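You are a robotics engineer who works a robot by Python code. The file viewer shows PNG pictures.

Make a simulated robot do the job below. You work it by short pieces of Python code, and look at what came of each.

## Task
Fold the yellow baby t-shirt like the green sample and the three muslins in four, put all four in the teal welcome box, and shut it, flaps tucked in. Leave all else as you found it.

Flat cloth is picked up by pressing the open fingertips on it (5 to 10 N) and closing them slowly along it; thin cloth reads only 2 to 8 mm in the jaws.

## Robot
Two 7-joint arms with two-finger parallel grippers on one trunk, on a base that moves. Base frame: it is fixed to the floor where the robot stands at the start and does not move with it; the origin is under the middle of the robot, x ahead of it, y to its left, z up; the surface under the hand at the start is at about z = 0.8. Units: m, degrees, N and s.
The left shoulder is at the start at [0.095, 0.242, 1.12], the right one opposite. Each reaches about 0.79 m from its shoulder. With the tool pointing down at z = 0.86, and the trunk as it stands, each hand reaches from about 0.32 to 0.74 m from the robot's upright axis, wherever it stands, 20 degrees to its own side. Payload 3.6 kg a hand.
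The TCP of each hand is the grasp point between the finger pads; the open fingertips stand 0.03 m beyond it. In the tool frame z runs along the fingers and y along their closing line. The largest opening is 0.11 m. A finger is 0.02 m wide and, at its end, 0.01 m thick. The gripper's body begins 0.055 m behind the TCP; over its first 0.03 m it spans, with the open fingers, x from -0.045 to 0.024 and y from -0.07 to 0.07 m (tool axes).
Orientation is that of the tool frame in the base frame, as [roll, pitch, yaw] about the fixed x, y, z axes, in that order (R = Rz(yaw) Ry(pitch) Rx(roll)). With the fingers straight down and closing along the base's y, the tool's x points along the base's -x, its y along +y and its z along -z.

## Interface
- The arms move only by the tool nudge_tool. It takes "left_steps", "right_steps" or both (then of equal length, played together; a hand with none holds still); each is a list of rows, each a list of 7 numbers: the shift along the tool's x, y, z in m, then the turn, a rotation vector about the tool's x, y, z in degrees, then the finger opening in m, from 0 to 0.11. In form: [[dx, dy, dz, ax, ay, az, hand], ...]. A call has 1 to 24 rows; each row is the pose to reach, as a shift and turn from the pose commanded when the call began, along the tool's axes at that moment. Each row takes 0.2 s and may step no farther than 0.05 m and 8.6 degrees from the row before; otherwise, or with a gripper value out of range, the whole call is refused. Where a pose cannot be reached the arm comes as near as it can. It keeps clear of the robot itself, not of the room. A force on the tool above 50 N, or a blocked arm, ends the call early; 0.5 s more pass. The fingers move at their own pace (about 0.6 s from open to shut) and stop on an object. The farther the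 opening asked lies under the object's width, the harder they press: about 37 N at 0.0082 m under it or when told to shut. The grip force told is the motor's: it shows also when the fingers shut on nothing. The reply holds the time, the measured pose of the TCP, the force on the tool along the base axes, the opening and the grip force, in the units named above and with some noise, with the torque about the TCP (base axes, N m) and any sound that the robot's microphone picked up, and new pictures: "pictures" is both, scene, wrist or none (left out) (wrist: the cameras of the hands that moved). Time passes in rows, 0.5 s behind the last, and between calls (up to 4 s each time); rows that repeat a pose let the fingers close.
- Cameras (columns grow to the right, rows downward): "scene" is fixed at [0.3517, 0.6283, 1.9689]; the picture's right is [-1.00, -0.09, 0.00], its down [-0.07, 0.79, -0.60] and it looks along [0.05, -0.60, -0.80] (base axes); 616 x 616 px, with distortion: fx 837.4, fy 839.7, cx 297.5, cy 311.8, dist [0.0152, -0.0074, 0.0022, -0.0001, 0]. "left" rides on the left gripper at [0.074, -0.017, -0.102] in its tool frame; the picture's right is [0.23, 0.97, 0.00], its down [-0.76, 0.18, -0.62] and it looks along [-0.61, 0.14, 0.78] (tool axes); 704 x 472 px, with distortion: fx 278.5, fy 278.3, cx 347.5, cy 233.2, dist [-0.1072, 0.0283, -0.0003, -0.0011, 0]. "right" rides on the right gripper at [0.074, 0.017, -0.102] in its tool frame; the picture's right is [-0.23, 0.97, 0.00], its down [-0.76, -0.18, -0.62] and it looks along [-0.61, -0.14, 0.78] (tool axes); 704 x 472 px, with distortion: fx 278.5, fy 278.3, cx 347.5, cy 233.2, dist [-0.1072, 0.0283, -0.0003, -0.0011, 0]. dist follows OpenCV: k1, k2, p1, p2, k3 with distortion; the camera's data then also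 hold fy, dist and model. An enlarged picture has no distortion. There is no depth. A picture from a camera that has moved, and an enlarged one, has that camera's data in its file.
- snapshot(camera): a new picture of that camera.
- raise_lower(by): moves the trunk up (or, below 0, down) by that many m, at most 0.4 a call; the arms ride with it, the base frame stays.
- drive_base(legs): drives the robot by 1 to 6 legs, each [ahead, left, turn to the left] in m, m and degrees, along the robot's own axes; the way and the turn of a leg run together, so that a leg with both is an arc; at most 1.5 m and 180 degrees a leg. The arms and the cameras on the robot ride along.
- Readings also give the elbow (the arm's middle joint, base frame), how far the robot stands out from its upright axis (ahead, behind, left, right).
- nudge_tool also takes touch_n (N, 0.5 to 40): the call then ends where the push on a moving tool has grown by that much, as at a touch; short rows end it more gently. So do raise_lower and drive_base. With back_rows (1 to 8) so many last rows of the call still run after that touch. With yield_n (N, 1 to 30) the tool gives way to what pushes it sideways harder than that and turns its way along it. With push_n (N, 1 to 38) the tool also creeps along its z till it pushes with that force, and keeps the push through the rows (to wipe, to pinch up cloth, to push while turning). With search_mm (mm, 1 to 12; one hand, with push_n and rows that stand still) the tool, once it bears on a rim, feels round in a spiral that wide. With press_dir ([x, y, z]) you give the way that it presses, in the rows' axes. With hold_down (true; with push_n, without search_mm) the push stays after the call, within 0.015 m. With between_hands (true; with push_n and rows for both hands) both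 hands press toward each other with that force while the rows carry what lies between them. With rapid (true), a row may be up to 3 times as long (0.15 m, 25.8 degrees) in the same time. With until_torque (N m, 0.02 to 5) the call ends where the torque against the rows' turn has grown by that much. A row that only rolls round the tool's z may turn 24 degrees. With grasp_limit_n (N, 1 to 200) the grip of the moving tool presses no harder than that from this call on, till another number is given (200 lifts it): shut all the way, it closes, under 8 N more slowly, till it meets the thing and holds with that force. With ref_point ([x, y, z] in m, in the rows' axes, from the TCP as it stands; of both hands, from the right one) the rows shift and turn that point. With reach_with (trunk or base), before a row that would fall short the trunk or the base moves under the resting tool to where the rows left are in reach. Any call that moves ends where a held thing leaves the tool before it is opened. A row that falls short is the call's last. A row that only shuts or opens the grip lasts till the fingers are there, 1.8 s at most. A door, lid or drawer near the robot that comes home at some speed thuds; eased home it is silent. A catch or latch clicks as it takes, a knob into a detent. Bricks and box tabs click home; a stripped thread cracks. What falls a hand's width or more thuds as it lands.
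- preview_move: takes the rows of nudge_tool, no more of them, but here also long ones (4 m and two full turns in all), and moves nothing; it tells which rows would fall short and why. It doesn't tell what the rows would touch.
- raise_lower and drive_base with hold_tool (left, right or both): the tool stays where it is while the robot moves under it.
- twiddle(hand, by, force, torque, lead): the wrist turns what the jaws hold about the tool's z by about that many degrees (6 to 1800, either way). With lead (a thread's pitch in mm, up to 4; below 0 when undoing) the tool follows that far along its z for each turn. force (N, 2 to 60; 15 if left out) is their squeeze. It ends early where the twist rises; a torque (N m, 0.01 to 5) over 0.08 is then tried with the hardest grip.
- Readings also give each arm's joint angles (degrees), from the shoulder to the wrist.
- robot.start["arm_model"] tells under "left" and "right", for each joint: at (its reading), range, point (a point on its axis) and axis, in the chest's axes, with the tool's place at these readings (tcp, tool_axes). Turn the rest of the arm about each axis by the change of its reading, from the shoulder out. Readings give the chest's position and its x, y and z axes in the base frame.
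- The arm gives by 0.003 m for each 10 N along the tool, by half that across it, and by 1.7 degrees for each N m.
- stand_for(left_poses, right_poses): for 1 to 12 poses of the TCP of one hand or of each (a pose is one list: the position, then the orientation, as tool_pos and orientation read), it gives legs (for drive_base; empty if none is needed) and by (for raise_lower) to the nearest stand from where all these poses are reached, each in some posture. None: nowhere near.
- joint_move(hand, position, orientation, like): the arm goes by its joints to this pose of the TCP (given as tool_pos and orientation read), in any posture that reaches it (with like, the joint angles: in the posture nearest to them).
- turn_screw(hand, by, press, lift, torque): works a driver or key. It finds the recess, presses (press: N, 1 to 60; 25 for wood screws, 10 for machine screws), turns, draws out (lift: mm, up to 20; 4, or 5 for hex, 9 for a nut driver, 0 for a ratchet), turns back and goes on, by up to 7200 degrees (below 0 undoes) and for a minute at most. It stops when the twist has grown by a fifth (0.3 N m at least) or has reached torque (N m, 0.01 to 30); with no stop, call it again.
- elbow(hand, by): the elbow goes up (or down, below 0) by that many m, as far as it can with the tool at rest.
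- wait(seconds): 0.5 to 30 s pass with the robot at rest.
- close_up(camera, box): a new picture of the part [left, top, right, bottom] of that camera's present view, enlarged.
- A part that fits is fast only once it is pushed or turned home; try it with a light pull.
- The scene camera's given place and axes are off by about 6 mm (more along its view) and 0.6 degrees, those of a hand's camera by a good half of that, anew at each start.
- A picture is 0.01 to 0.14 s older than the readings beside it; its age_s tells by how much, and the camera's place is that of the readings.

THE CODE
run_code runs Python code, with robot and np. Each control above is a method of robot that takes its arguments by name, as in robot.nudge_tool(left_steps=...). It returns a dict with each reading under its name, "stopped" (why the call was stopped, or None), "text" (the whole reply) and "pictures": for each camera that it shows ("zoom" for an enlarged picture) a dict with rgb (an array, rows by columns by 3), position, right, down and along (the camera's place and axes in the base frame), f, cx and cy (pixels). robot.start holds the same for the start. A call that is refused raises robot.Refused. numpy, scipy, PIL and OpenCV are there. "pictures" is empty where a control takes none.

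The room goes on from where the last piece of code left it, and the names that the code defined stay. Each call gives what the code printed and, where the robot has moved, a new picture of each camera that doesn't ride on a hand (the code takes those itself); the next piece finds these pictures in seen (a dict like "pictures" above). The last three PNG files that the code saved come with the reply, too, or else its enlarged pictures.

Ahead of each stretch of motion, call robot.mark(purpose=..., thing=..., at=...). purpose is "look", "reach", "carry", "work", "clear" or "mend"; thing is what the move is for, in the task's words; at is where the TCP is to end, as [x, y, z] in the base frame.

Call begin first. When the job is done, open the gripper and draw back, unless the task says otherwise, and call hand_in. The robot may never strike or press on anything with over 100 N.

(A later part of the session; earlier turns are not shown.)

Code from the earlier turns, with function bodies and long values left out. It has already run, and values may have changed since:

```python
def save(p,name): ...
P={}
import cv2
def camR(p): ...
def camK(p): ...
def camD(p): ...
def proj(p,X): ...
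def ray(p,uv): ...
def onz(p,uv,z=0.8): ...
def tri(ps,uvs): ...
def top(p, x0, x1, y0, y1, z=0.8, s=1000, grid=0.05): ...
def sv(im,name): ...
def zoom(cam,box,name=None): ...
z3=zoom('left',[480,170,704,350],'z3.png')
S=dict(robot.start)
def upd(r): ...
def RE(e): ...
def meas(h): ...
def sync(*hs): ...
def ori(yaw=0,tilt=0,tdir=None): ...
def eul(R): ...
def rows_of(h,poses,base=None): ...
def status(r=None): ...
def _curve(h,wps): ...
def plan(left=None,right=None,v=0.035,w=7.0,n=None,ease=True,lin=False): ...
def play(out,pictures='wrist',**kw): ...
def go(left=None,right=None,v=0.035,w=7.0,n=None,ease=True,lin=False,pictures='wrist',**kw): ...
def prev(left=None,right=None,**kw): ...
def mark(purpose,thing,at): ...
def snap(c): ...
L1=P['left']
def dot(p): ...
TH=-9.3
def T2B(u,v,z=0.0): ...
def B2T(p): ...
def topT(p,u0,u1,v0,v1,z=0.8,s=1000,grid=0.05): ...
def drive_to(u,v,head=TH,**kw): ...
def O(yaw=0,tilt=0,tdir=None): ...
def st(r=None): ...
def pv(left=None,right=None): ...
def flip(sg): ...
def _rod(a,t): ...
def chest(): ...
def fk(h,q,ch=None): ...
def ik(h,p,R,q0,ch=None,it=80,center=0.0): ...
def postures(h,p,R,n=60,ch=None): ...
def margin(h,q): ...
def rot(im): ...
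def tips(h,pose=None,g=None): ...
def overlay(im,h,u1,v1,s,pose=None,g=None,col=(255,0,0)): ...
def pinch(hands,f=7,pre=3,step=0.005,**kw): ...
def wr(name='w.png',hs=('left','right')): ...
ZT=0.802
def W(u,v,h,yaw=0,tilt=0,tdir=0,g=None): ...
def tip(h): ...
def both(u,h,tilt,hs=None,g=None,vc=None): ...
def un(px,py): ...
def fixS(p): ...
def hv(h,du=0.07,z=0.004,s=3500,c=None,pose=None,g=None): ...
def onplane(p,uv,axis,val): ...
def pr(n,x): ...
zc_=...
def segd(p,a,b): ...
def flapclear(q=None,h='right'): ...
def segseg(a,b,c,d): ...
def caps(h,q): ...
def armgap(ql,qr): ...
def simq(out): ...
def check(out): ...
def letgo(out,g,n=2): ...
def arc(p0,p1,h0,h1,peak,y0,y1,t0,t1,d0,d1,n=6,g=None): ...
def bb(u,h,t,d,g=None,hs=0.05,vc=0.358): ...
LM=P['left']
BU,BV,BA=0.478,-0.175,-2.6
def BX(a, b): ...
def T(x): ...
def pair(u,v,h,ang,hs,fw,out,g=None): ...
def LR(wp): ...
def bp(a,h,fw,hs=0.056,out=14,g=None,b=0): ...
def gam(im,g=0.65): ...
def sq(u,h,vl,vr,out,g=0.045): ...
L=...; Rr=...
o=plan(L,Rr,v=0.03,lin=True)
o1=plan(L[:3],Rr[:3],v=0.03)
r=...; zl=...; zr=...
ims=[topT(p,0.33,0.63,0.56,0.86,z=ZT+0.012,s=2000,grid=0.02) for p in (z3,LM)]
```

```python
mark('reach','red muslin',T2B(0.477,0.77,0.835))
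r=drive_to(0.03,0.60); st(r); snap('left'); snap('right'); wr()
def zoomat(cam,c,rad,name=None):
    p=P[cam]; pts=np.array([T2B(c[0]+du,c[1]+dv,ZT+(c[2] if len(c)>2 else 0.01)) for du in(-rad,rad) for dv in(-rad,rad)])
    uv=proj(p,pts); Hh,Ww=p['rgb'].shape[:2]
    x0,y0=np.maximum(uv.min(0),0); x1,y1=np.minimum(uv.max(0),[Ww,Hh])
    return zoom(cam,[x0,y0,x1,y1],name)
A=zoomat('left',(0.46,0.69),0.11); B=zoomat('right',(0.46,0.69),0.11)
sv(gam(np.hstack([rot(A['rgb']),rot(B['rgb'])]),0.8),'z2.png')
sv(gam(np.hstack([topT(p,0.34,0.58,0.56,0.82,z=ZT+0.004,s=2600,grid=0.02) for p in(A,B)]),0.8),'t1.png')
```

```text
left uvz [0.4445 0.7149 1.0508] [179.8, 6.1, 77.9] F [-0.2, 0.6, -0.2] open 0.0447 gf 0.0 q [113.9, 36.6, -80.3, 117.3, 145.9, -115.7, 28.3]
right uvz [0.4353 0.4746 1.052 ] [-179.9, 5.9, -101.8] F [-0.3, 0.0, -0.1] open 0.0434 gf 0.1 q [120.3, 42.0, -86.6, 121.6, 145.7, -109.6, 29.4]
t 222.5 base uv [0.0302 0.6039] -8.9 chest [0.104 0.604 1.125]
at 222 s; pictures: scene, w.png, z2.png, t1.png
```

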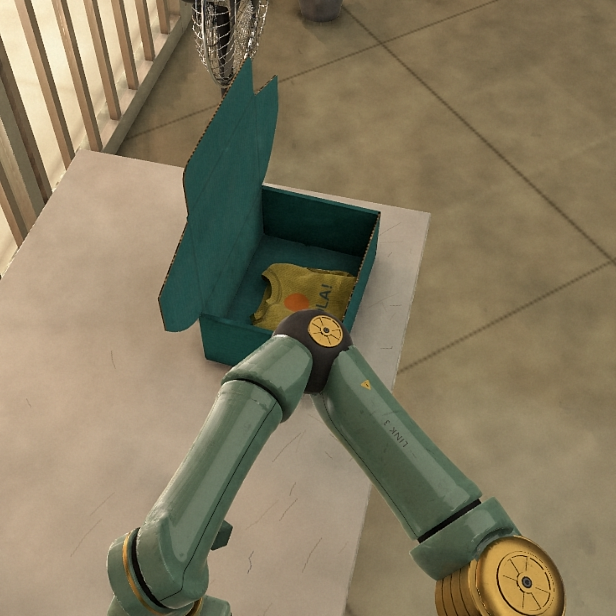

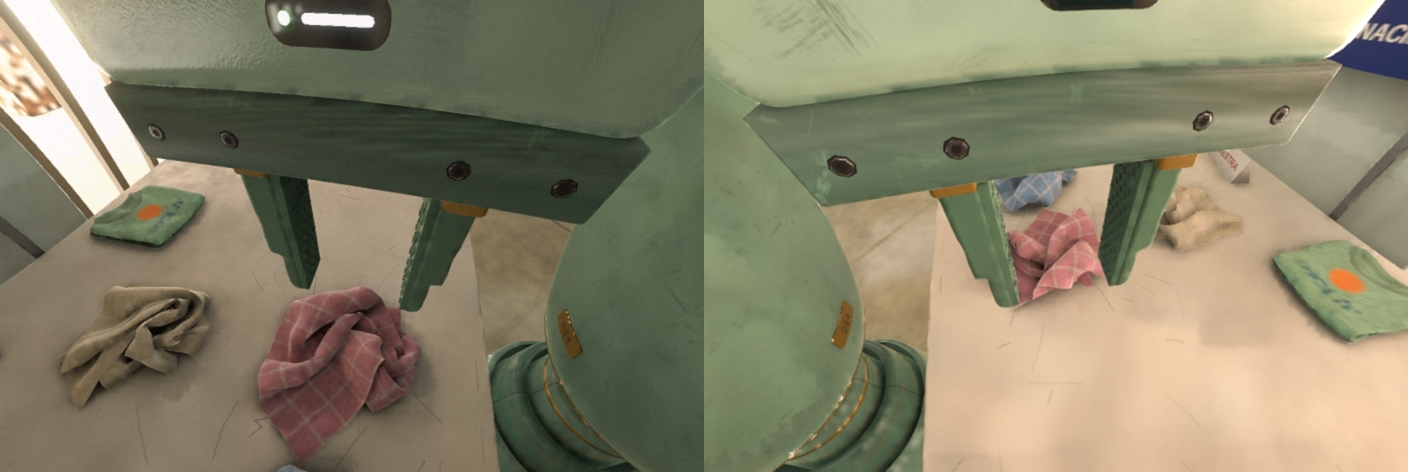

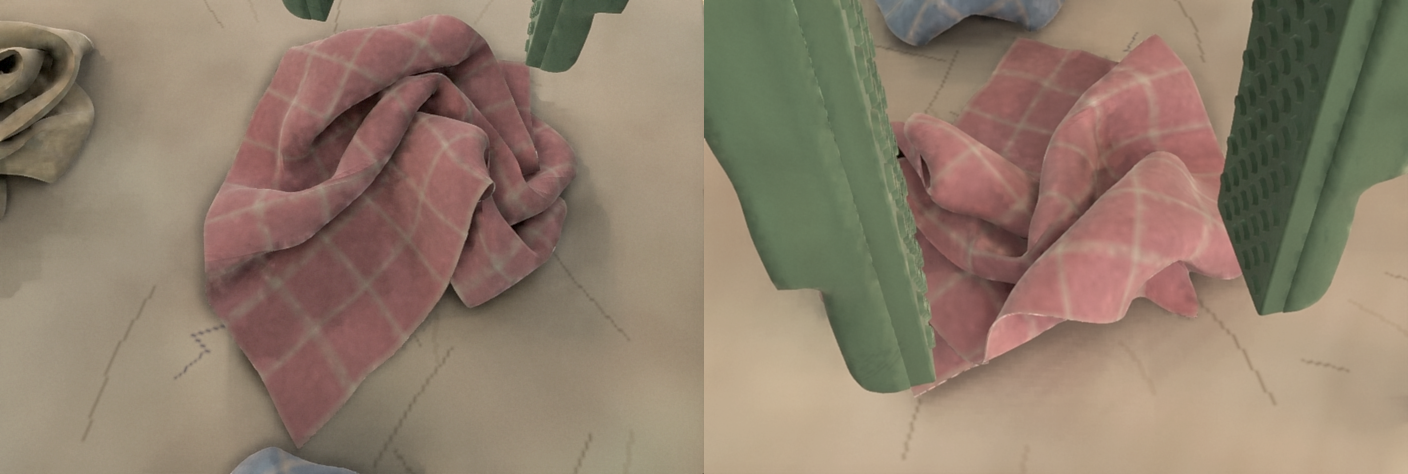

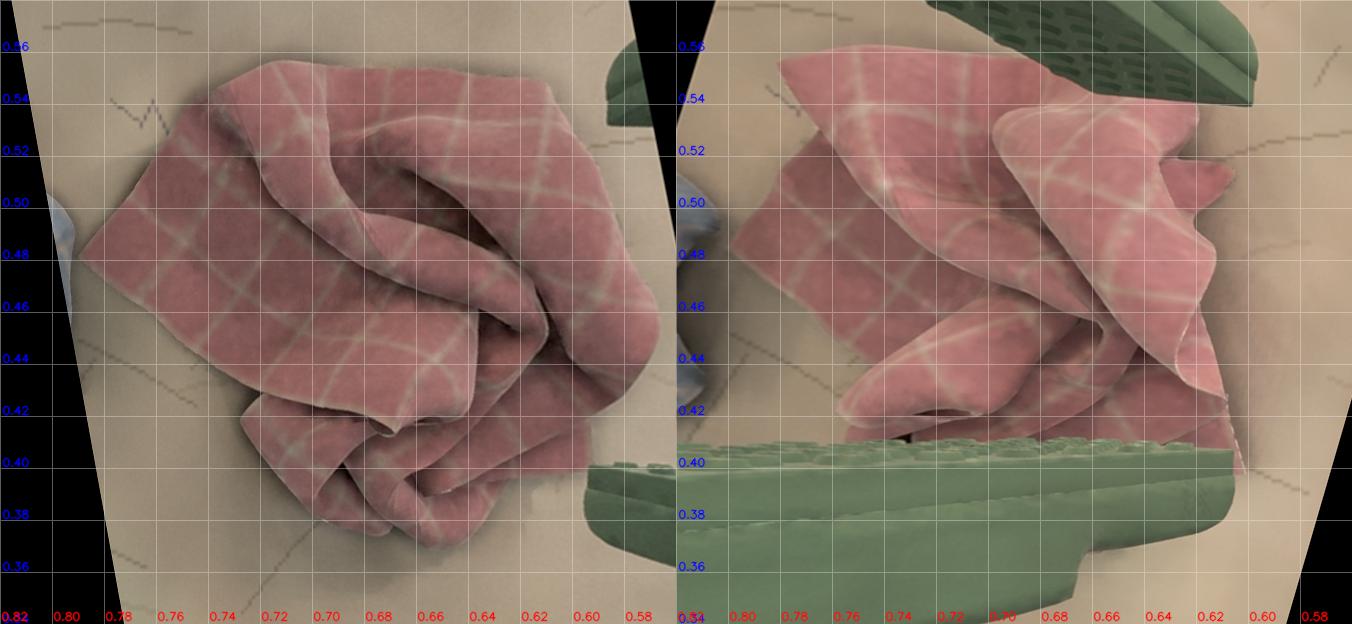

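```python
C1=zoomat('right',(0.505,0.625),0.04); C2=zoomat('left',(0.54,0.70),0.06)
sv(gam(np.hstack([rot(C1['rgb'])[:440],rot(C2['rgb'])[:440]]),0.85),'z2.png')
C3=zoomat('left',(0.41,0.67),0.06); C4=zoomat('right',(0.44,0.62),0.045)
sv(gam(np.hstack([rot(C3['rgb'])[:440],rot(C4['rgb'])[:440]]),0.85),'z3.png')
```

```text
at 222 s; pictures: z2.png, z3.png
```

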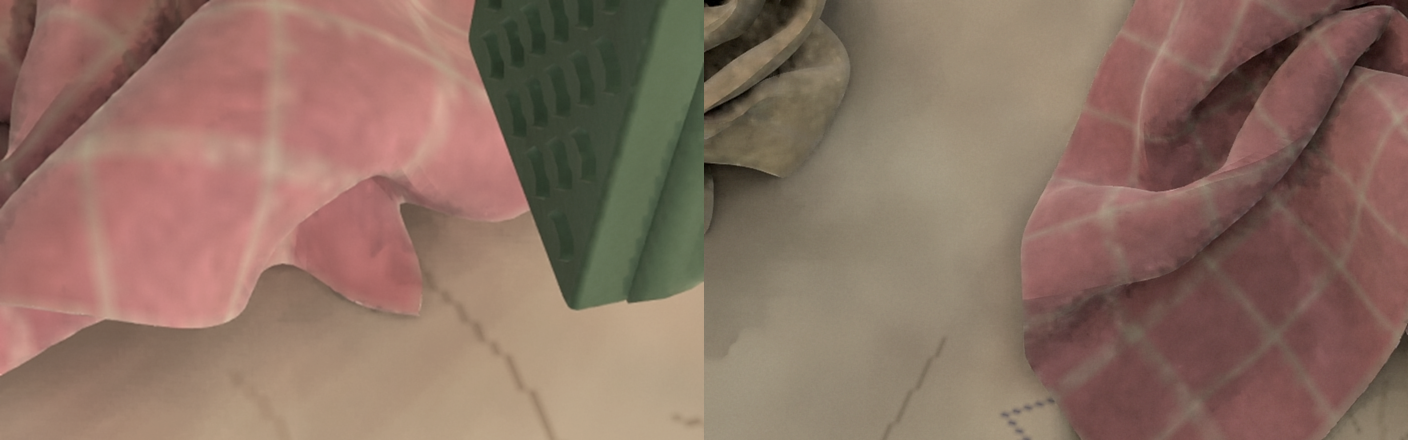

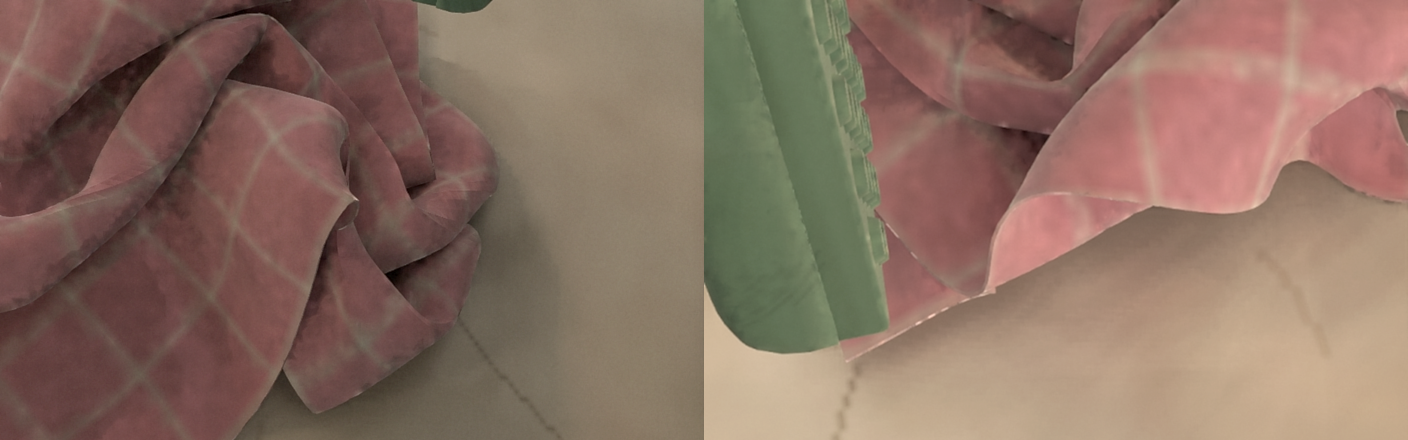

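```python
L=[W(0.47,0.745,0.14,-45,2,-90,0.03),W(0.481,0.768,0.06,6,0,0,0.024)]
Rr=[W(0.48,0.53,0.14,45,3,90,0.03),W(0.512,0.585,0.05,5,0,0,0.022)]
o=plan(L,Rr,v=0.04,w=8); check(o); r=prev(L,Rr,v=0.04,w=8)
if 'every row' in r['text']:
    mark('reach','red muslin',W(0.481,0.768,0.002)[0])
    r=play(o); st(r); wr()
    sv(gam(np.hstack([hv('left',du=0.07,s=3500,z=0.002),hv('right',du=0.07,s=3500,z=0.002,c=(0.512,0.61))]),0.8),'t1.png')
```

```text
arm gap (np.float64(0.027), 5, 5) row 13 flap 0.216 ikerr 0.0002
14 rows: every row is in reach
["left joints allow a turn about the tool's z of: [310.0, -90.0]", "right joints allow a turn about the tool's z of: [100.0, -300.0]"]
left uvz [0.4813 0.7672 0.8921] [-180.0, -0.2, 176.4] F [-0.5, 0.0, -0.3] open 0.0255 gf 0.0 q [109.3, 40.6, -106.2, 115.3, 117.9, -92.5, 106.7]
right uvz [0.5118 0.5837 0.8815] [-179.9, -0.2, 175.7] F [-0.2, -0.1, 0.1] open 0.0224 gf 0.1 q [111.2, 13.0, -110.3, 94.7, 122.6, -84.7, 98.8]
t 225.8 base uv [0.0302 0.6035] -8.9 chest [0.104 0.602 1.125]
at 226 s; pictures: scene, w.png, t1.png
```

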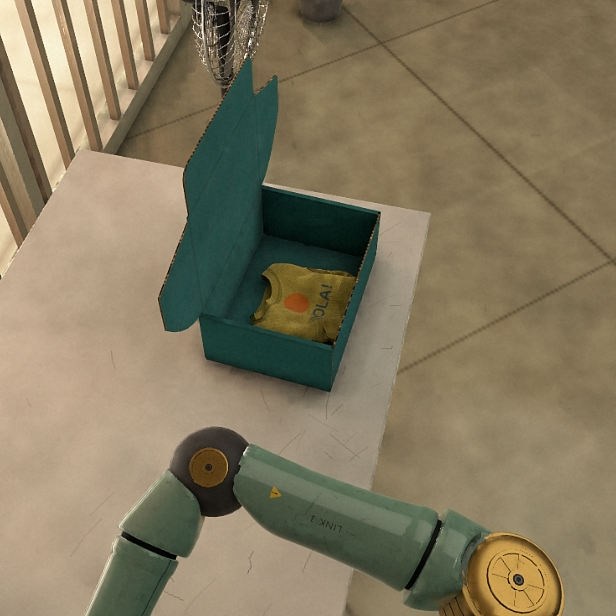

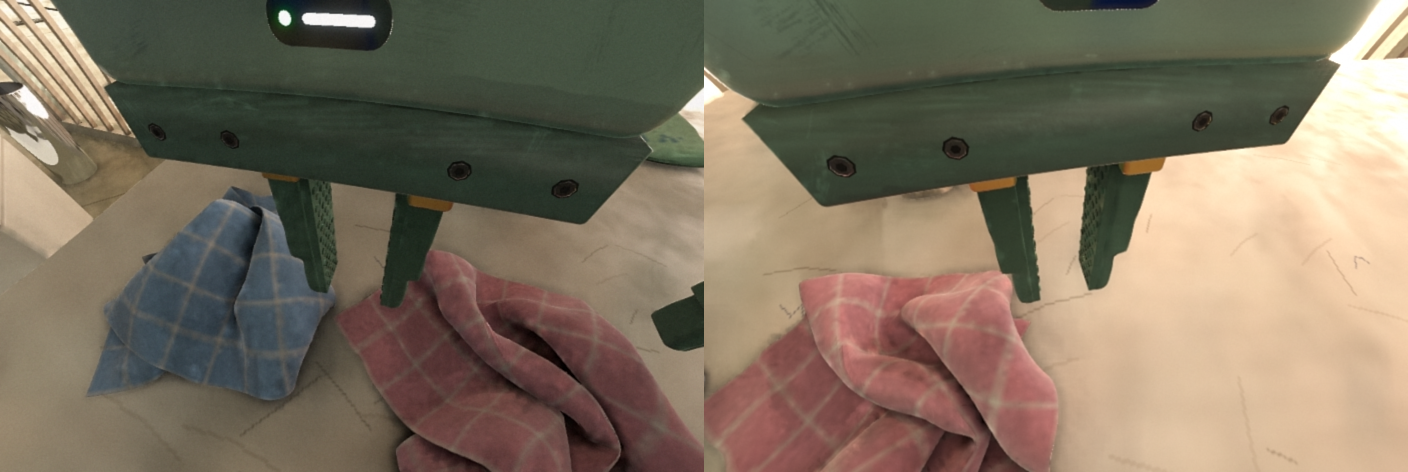

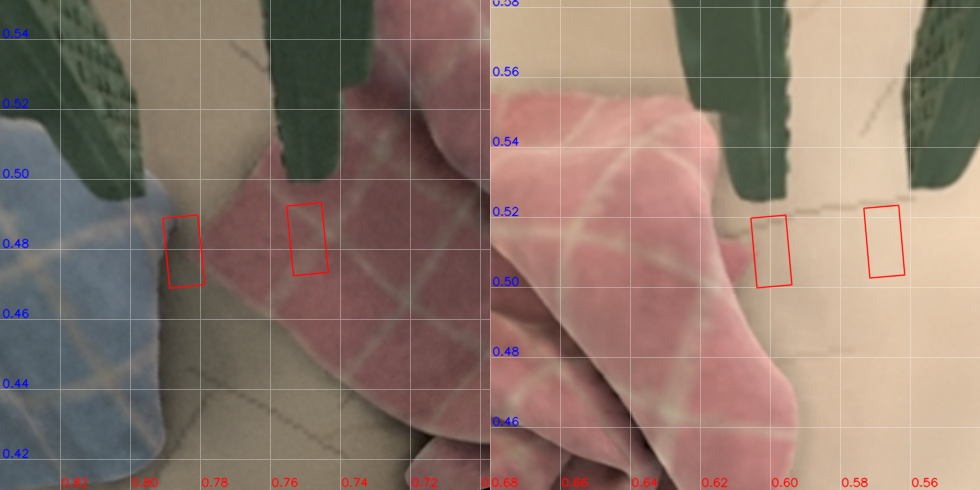

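```python
L=[W(0.480,0.763,0.03,6,0,0,0.024),W(0.480,0.762,0.012,6,0,0,0.024),W(0.480,0.762,0.004,6,0,0,0.024)]
Rr=[W(0.508,0.588,0.018,-5,0,0,0.022),W(0.507,0.610,0.014,-8,0,0,0.022),W(0.507,0.611,0.006,-8,0,0,0.022)]
r=go(L,Rr,v=0.014,lin=True); wr('w0.png')
r=pinch(['left','right'],f=7,pre=4); st(r); print(tip('left'),tip('right')); wr()
```

```text
["left joints allow a turn about the tool's z of: [290.0, -70.0]", "right joints allow a turn about the tool's z of: [90.0, -300.0]"]
left uvz [0.4797 0.7613 0.8321] [179.9, 0.0, 176.6] F [-1.0, 0.3, 5.9] open 0.0018 gf 37.1 q [101.3, 38.4, -108.0, 112.7, 107.7, -87.3, 106.4]
right uvz [0.5069 0.61   0.8348] [180.0, -0.1, 162.8] F [0.5, -0.1, 4.8] open 0.0 gf 28.9 q [106.8, 7.1, -113.8, 89.8, 117.7, -79.1, 111.5]
t 232.8 base uv [0.0302 0.6035] -8.9 chest [0.103 0.602 1.125]
[4.797e-01 7.614e-01 1.000e-04] [0.5068 0.61   0.0028]
at 233 s; pictures: scene, w0.png, w.png
```

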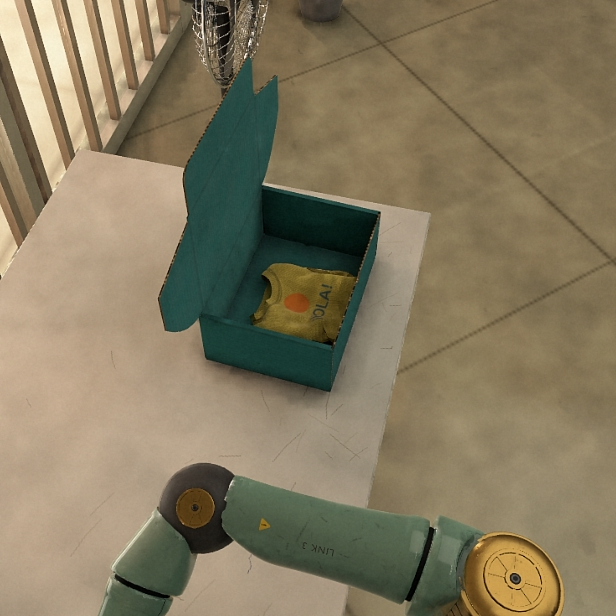

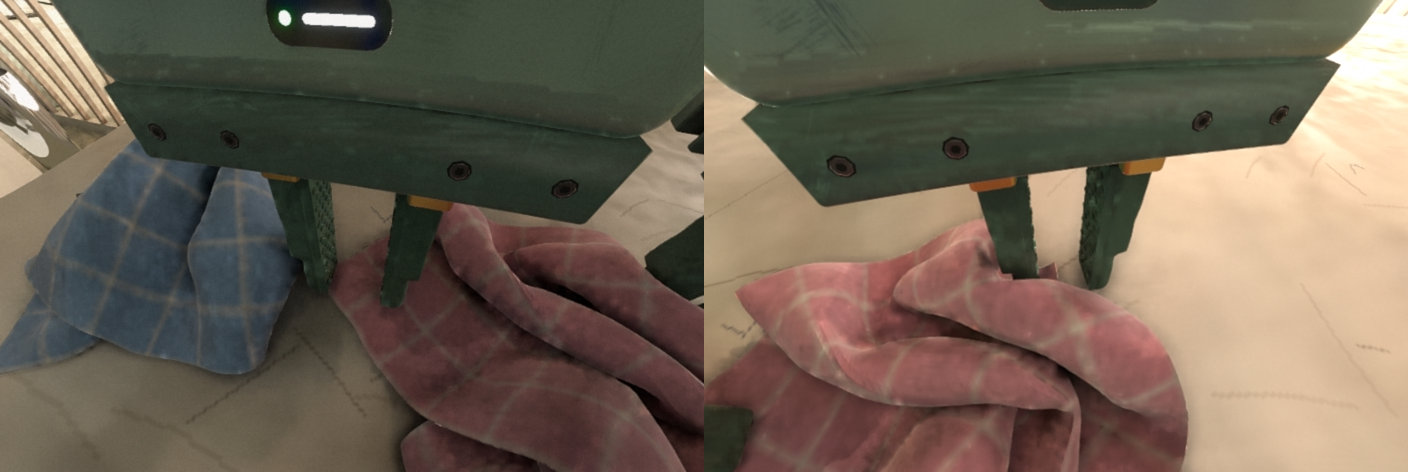

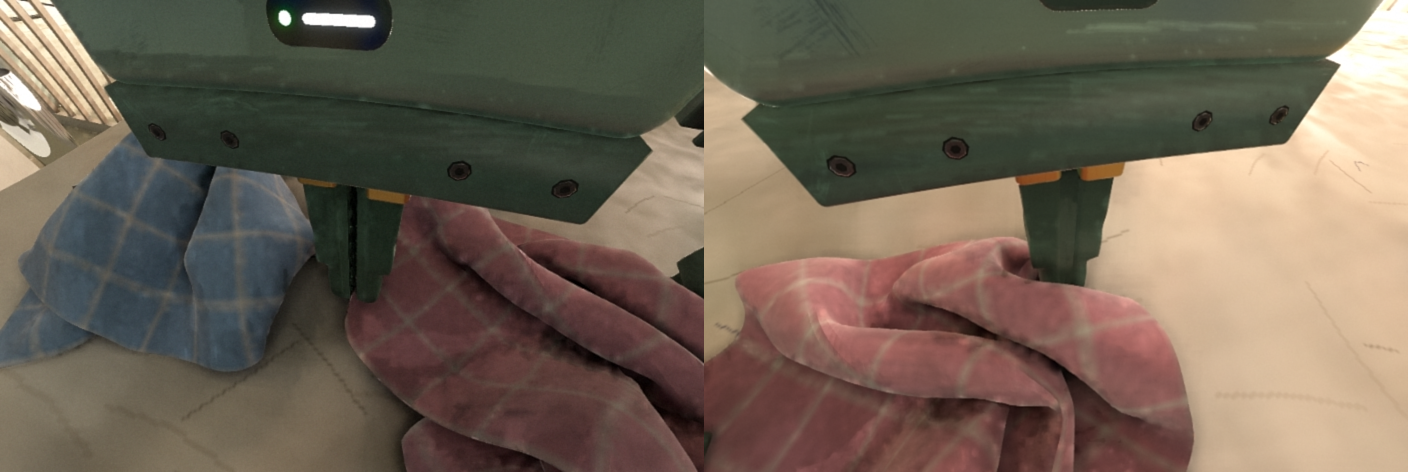

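```python
mark('work','red muslin',W(0.48,0.76,0.06)[0])
r=go([W(0.480,0.762,0.05,6)],[W(0.507,0.600,0.05,-8)],v=0.02); st(r); wr()
```

```text
["left joints allow a turn about the tool's z of: [310.0, -80.0]", "right joints allow a turn about the tool's z of: [90.0, -320.0]"]
left uvz [0.4796 0.7625 0.8794] [179.9, 0.0, 176.5] F [-0.4, 0.0, -0.2] open 0.0018 gf 36.8 q [107.8, 39.6, -106.6, 115.2, 115.5, -91.3, 107.5]
right uvz [0.5068 0.5994 0.8792] [180.0, 0.0, 162.8] F [0.0, 0.1, 0.0] open 0.0 gf 28.9 q [112.3, 9.9, -111.9, 93.8, 123.0, -82.3, 112.1]
t 234.0 base uv [0.0302 0.6035] -8.9 chest [0.104 0.602 1.125]
at 234 s; pictures: scene, w.png
```

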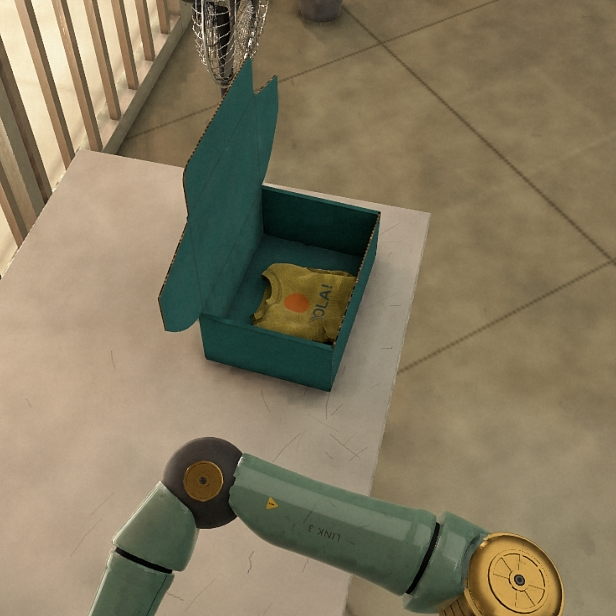

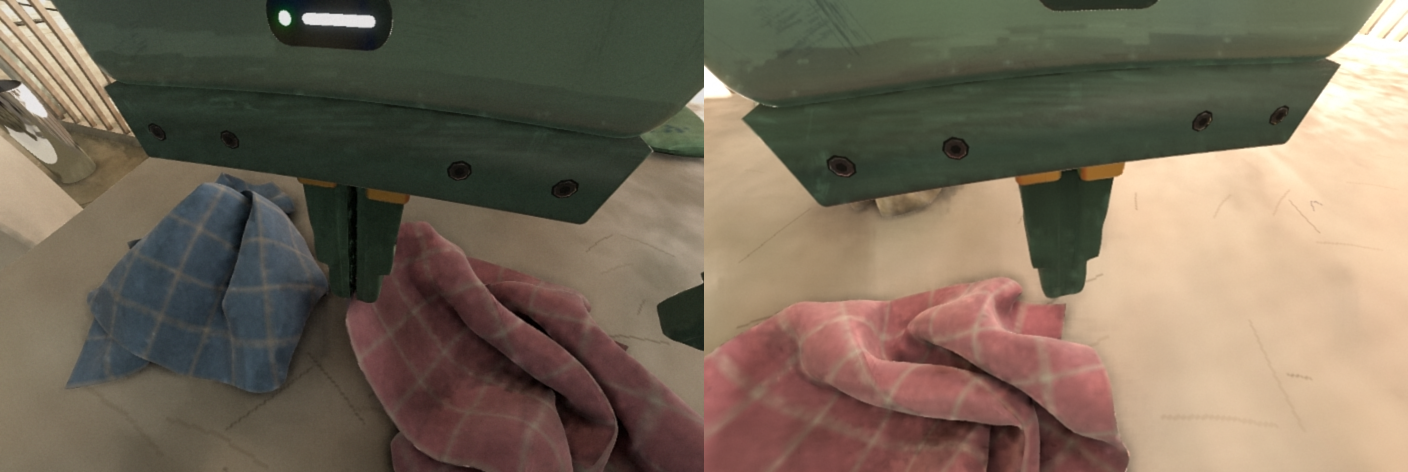

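```python
C1=zoomat('right',(0.515,0.62),0.045)
im=topT(C1,0.47,0.57,0.57,0.69,z=ZT+0.004,s=5000,grid=0.01)
sv(gam(np.hstack([im[:470],rot(C1['rgb'])[:470]]),0.85),'t1.png')
```

```text
at 234 s; pictures: t1.png
```

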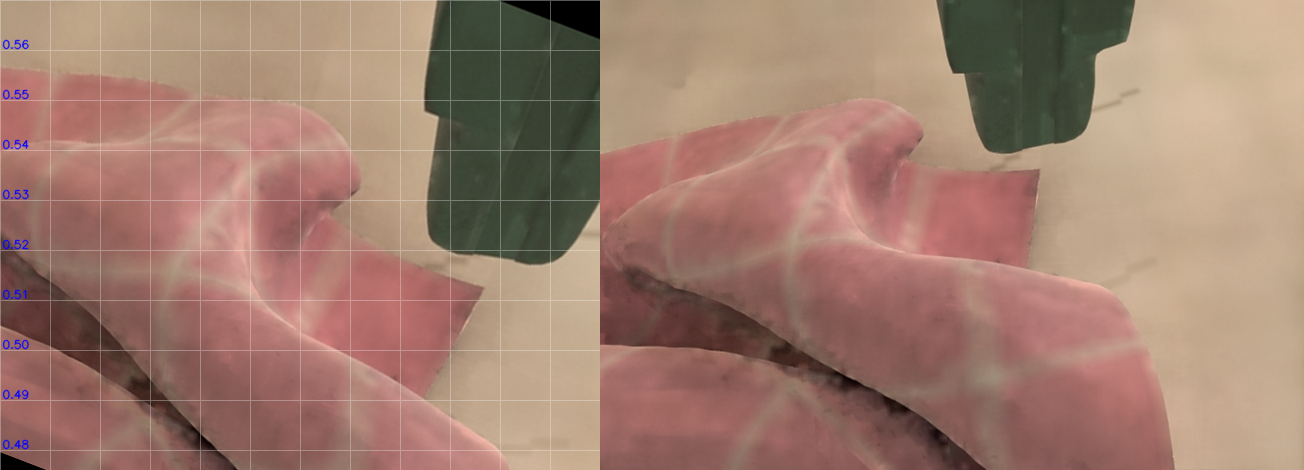

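```python
mark('mend','red muslin',W(0.511,0.608,0.003)[0])
r=go(right=[W(0.512,0.606,0.03,-8,0,0,0.02),W(0.511,0.608,0.007,-8,0,0,0.02)],v=0.014,lin=True); a=P['right']
r=pinch(['right'],f=7,pre=4); st(r); print(tip('right')); sv(np.hstack([rot(a['rgb']),rot(P['right']['rgb'])]),'w.png')
```

```text
["right joints allow a turn about the tool's z of: [90.0, -300.0]"]
left uvz [0.4798 0.7628 0.8796] [179.9, 0.0, 176.5] F [0.1, 0.0, -0.3] open 0.0018 gf 36.9 q [107.8, 39.6, -106.6, 115.0, 115.6, -91.3, 107.4]
right uvz [0.5109 0.608  0.8351] [179.8, 0.1, 162.5] F [0.0, 1.3, 6.1] open 0.0013 gf 36.9 q [106.7, 7.5, -113.6, 89.6, 117.5, -79.0, 111.2]
t 238.4 base uv [0.0302 0.6034] -8.9 chest [0.103 0.603 1.125]
[0.5109 0.6081 0.0031]
at 238 s; pictures: scene, w.png
```

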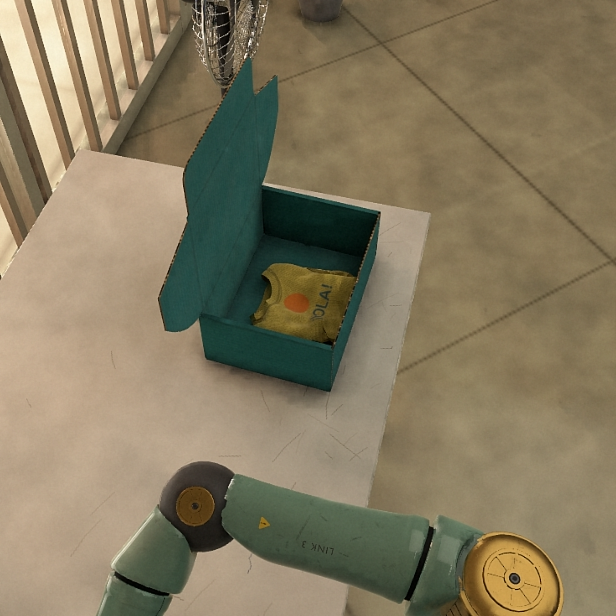

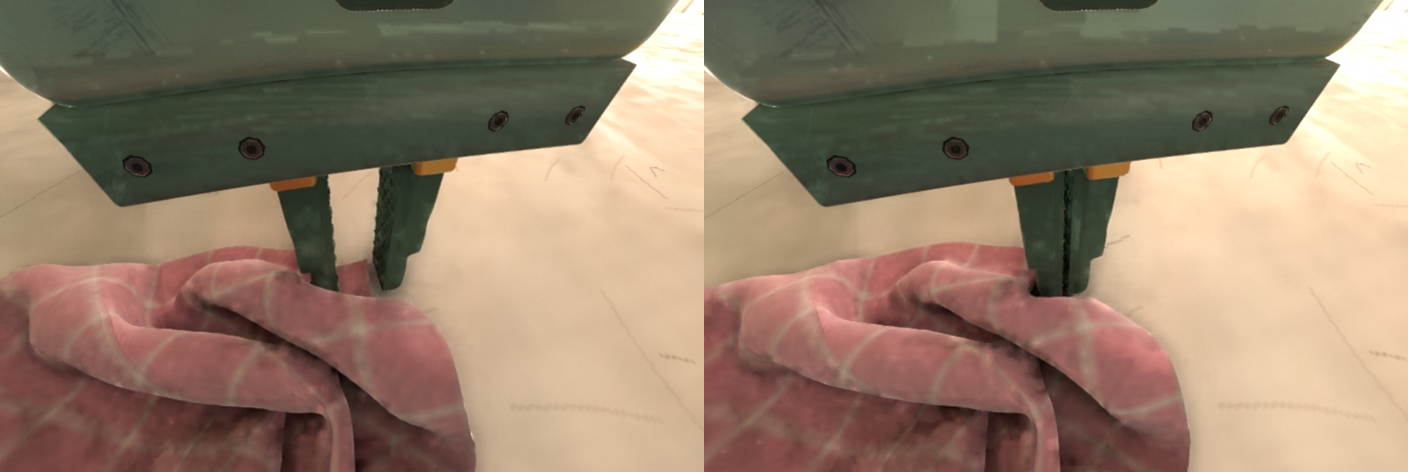

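```python
L=[W(0.49,0.76,0.10,4),W(0.51,0.73,0.22,0,6,0),W(0.52,0.705,0.35,0,14,0)]
Rr=[W(0.515,0.58,0.09,-5),W(0.52,0.53,0.22,0,6,0),W(0.52,0.485,0.35,0,14,0)]
o=plan(L,Rr,v=0.028); check(o); r=prev(L,Rr)
if 'every row' in r['text']:
    mark('work','red muslin',(L[-1][0]+Rr[-1][0])/2)
    r=play(o); st(r); wr()
```

```text
arm gap (np.float64(0.017), 5, 5) row 0 flap 0.262 ikerr 0.0002
12 rows: every row is in reach
["left joints allow a turn about the tool's z of: [310.0, -90.0]", "right joints allow a turn about the tool's z of: [90.0, -310.0]"]
left uvz [0.5127 0.706  1.1781] [179.9, 14.0, 170.8] F [-0.3, -0.2, -0.5] open 0.0018 gf 37.4 q [142.9, 26.9, -97.7, 96.3, 151.2, -112.8, 104.8]
right uvz [0.513  0.486  1.1789] [-179.8, 13.7, 170.9] F [-0.4, 0.0, -0.3] open 0.0013 gf 37.1 q [147.2, 29.3, -103.2, 97.9, 152.3, -109.1, 100.6]
t 241.8 base uv [0.0302 0.6035] -8.9 chest [0.104 0.602 1.125]
at 242 s; pictures: scene, w.png
```

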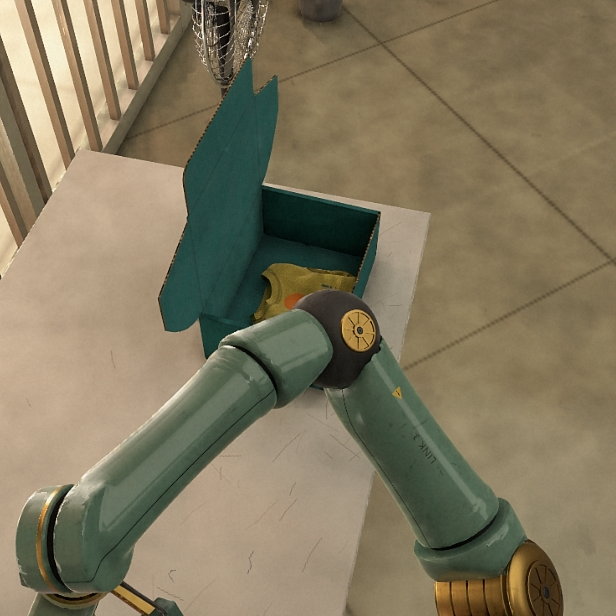

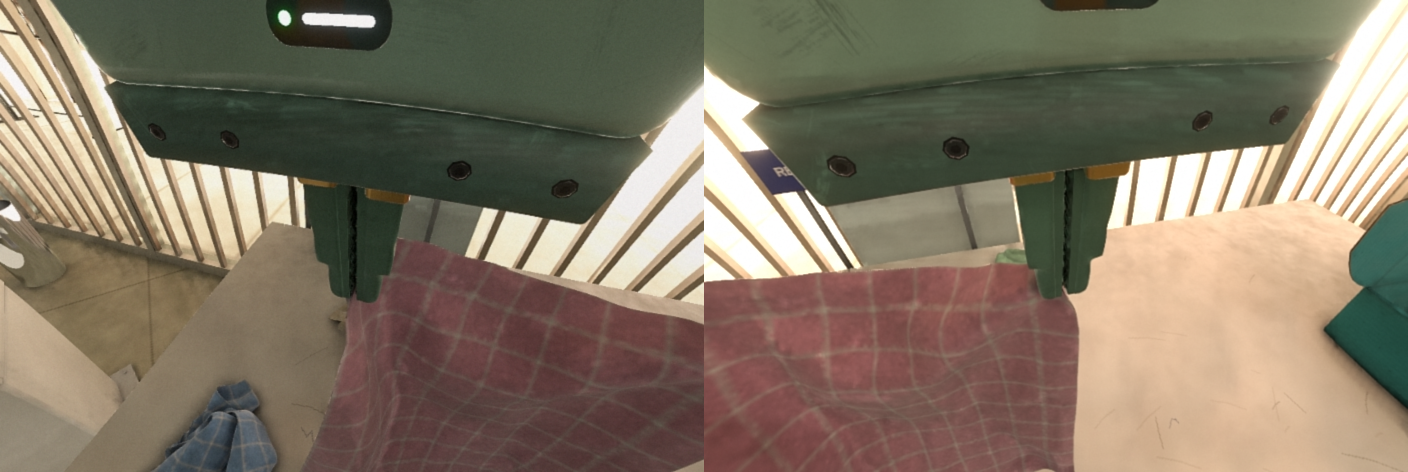

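```python
def front(p,u,v0,v1,h0,h1,s=1500,grid=0.05):
    H=int((h1-h0)*s); Wd=int((v1-v0)*s)
    hs=h1-(np.arange(H)+.5)/s; vs=v1-(np.arange(Wd)+.5)/s
    a=np.radians(TH); V,Hh=np.meshgrid(vs,hs)
    X=np.stack([u*np.cos(a)-V*np.sin(a),u*np.sin(a)+V*np.cos(a),Hh+ZT],-1)
    uv=proj(p,X).astype(np.float32); im=cv2.remap(np.ascontiguousarray(p['rgb']),uv[...,0],uv[...,1],cv2.INTER_CUBIC)
    for x in np.arange(np.ceil(h0/grid)*grid,h1,grid):
        r=int((h1-x)*s); cv2.line(im,(0,r),(8,r),(255,255,255),1); cv2.putText(im,f'{x:.2f}',(9,r+4),0,.38,(0,255,255),1,cv2.LINE_AA)
    for y in np.arange(np.ceil(v0/grid)*grid,v1,grid):
        c=int((v1-y)*s); cv2.line(im,(c,0),(c,8),(255,255,255),1); cv2.putText(im,f'{y:.2f}',(c-12,20),0,.38,(255,255,0),1,cv2.LINE_AA)
    return im
sv(gam(np.hstack([front(P[h],0.535,0.40,0.80,0.0,0.40) for h in('left','right')]),0.8),'t1.png')
```

```text
at 242 s; pictures: t1.png
```

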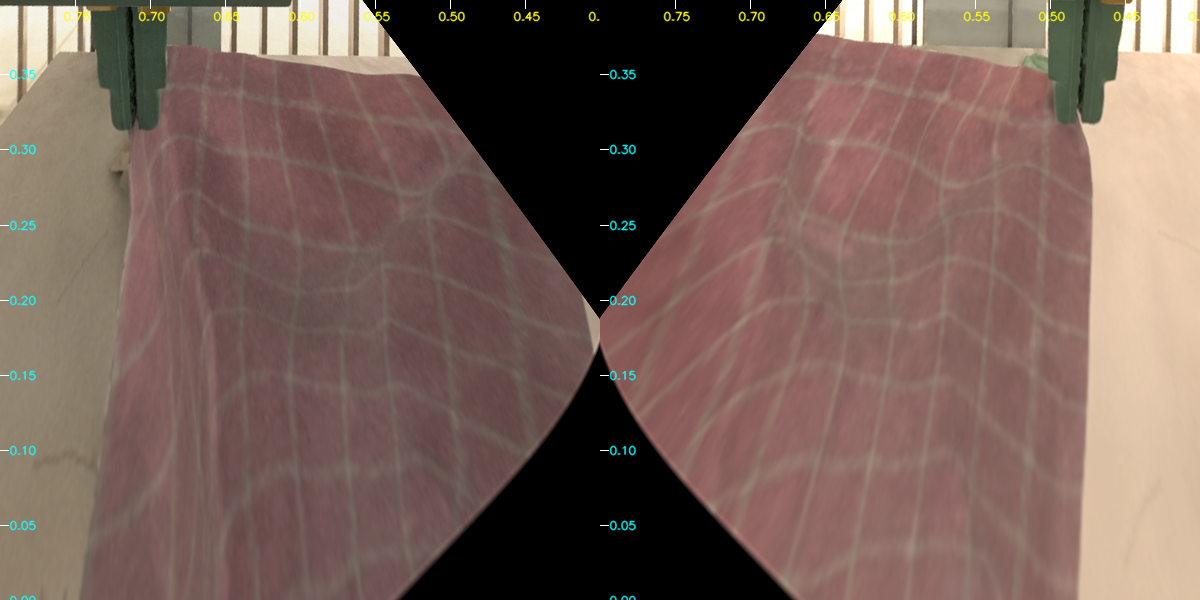

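```python
sync()
L,Rr=LR([pair(0.53,0.597,0.40,0,0.145,22,12)])
L=[(L[0][0],O(-75,25,-28),None)]; Rr=[(Rr[0][0],O(75,25,28),None)]
o=plan(L,Rr,v=0.03,w=8); check(o); r=prev(L,Rr)
if 'every row' in r['text']:
    r=play(o); st(r); wr(); print(tip('left'),tip('right'))
```

```text
arm gap (np.float64(0.064), 5, 5) row 0 flap 0.268 ikerr 0.0001
12 rows: every row is in reach
["left joints allow a turn about the tool's z of: [240.0, -170.0]", "right joints allow a turn about the tool's z of: [170.0, -240.0]"]
left uvz [0.5185 0.7447 1.2292] [161.4, 17.5, 92.7] F [-2.4, -12.3, -0.6] open 0.0018 gf 37.2 q [127.9, 36.6, -69.4, 98.8, 146.3, -125.4, 36.4]
right uvz [0.5173 0.4492 1.2291] [-160.9, 17.6, -111.1] F [1.6, 12.6, 0.0] open 0.0013 gf 37.3 q [133.2, 40.9, -76.4, 100.7, 146.1, -119.1, 31.4]
t 247.0 base uv [0.0302 0.6035] -8.9 chest [0.104 0.602 1.124]
[0.5296 0.7383 0.4001] [0.5287 0.4556 0.4001]
at 247 s; pictures: scene, w.png
```

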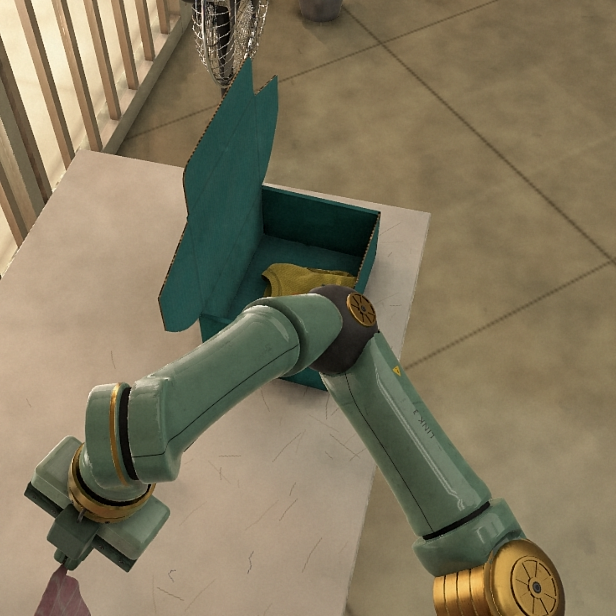

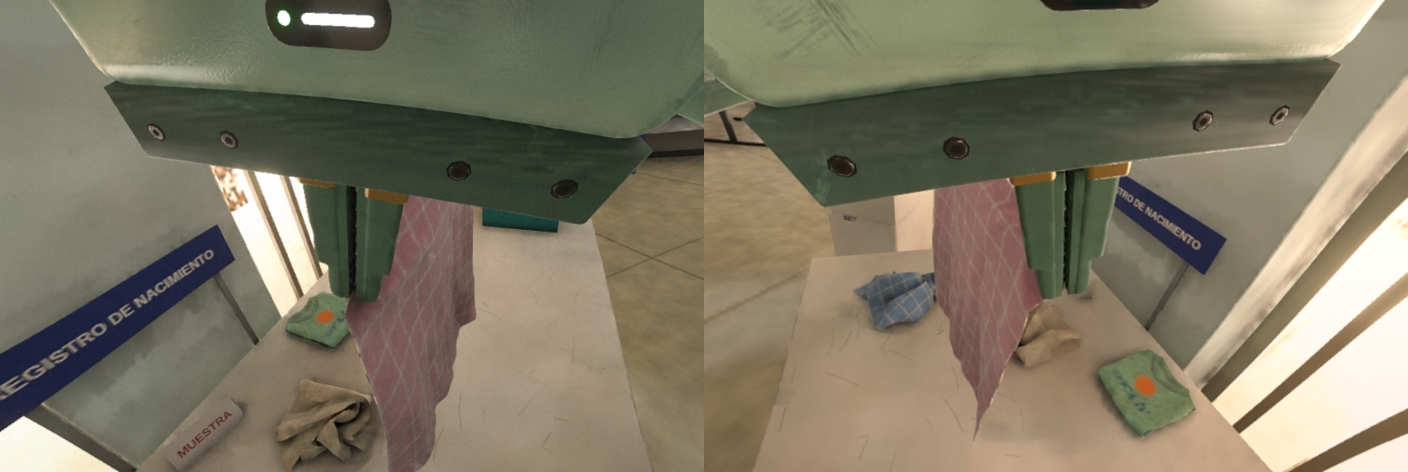

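```python
def pr2(u,v,h,hs,fw,out=12,yaw=75,g=None):
    res=[]
    for sg in(1,-1):
        res.append(W(u,v+sg*hs,h,-yaw*sg,np.hypot(fw,out),np.degrees(np.arctan2(-sg*out,fw)),g))
    return res
L,Rr=LR([pr2(0.52,0.597,0.365,0.134,20)])
r=go(L,Rr,v=0.03); st(r); print(tip('left'),tip('right'))
mark('carry','red muslin',T2B(0.45,0.42,1.15))
r=drive_to(0.03,0.42); st(r); snap('left'); snap('right'); wr(); print(tip('left'),tip('right'))
```

```text
["left joints allow a turn about the tool's z of: [240.0, -170.0]", "right joints allow a turn about the tool's z of: [170.0, -240.0]"]
left uvz [0.5108 0.7365 1.1941] [163.5, 16.4, 93.2] F [-0.4, -0.6, -0.5] open 0.0018 gf 37.0 q [123.4, 37.1, -68.9, 104.2, 144.4, -124.1, 39.4]
right uvz [0.5102 0.4567 1.1942] [-162.9, 16.7, -111.9] F [-0.4, 0.3, -0.1] open 0.0013 gf 36.8 q [128.7, 41.6, -75.7, 106.1, 143.7, -117.6, 34.6]
t 248.6 base uv [0.0302 0.6035] -8.9 chest [0.104 0.602 1.125]
[0.5209 0.7304 0.3645] [0.5206 0.4628 0.3647]
left uvz [0.5109 0.5474 1.1947] [163.5, 16.7, 93.2] F [-0.4, -0.4, -0.3] open 0.0018 gf 37.3 q [123.2, 37.3, -68.7, 104.3, 144.2, -123.8, 39.5]
right uvz [0.5099 0.2676 1.1942] [-163.1, 16.6, -112.2] F [-0.3, 0.1, -0.1] open 0.0013 gf 36.8 q [128.9, 41.5, -75.8, 106.0, 143.9, -117.7, 34.7]
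t 250.6 base uv [0.0257 0.4141] -8.9 chest [0.104 0.414 1.125]
[0.521  0.5411 0.3651] [0.5202 0.2737 0.3647]
at 251 s; pictures: scene, w.png
```

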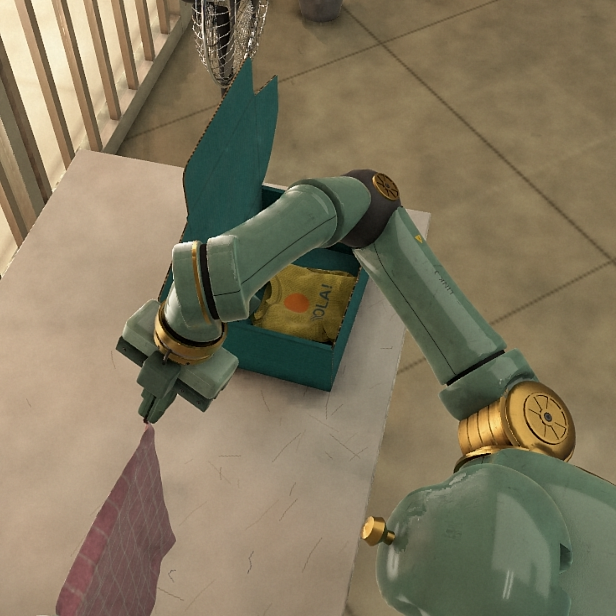

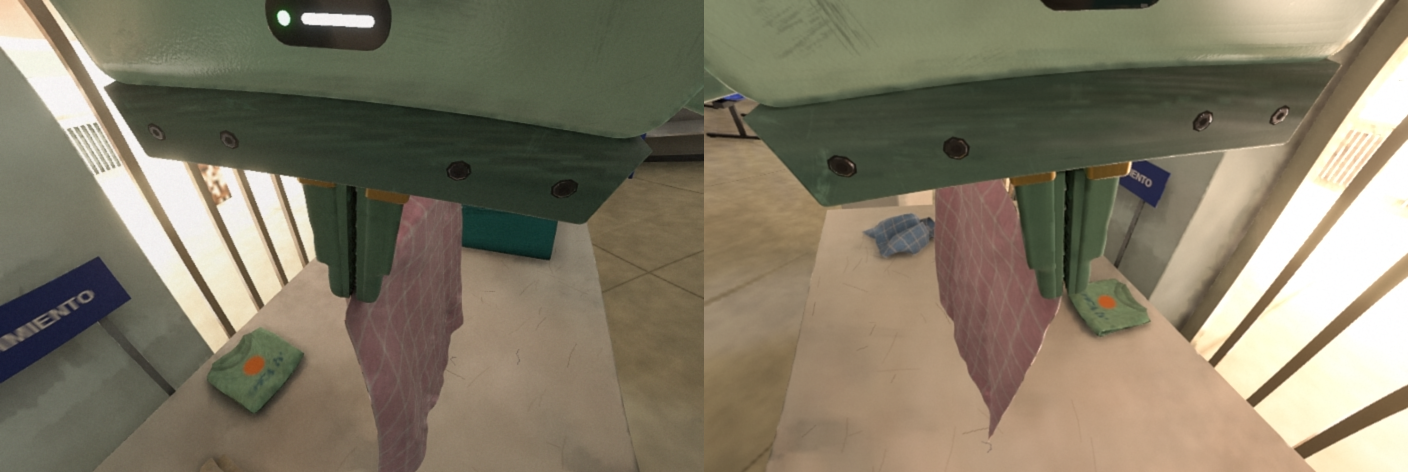

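```python
VM=0.408; HM=0.1355
L,Rr=LR([pr2(0.43,VM,0.335,HM,10),pr2(0.375,VM,0.305,HM,2),pr2(0.40,VM,0.272,HM,0),pr2(0.51,VM,0.18,HM,-5),pr2(0.625,VM,0.085,HM,-10)])
o=plan(L,Rr,v=0.032); check(o); r=prev(L,Rr)
if 'every row' in r['text']:
    mark('work','red muslin',(L[-1][0]+Rr[-1][0])/2)
    r=play(o); st(r); wr(); print(tip('left'),tip('right'))
    z=fixS(zoom('scene',[40,430,330,616]))
    sv(gam(np.hstack([topT(p,0.34,0.70,0.22,0.60,z=ZT+0.002,s=1200,grid=0.02) for p in(P['left'],P['right'],z)]),0.85),'t1.png')
```

```text
arm gap (np.float64(0.175), 8, 8) row 0 flap 0.028 ikerr 0.0
15 rows: every row is in reach
["left joints allow a turn about the tool's z of: [200.0, -190.0]", "right joints allow a turn about the tool's z of: [190.0, -200.0]"]
left uvz [0.63   0.5504 0.9156] [-167.2, 8.9, 96.7] F [-1.0, -0.9, 0.6] open 0.0018 gf 37.3 q [92.3, 21.2, -74.8, 61.9, 131.9, -118.1, 4.8]
right uvz [0.63   0.2675 0.916 ] [167.1, 9.1, -115.0] F [-0.2, 0.8, 0.2] open 0.0013 gf 37.4 q [95.9, 24.9, -82.1, 63.7, 135.3, -112.8, 1.1]
t 255.7 base uv [0.0256 0.4146] -8.9 chest [0.105 0.415 1.124]
[0.6249 0.5442 0.0847] [0.6249 0.2738 0.0851]
at 256 s; pictures: scene, w.png, t1.png
```

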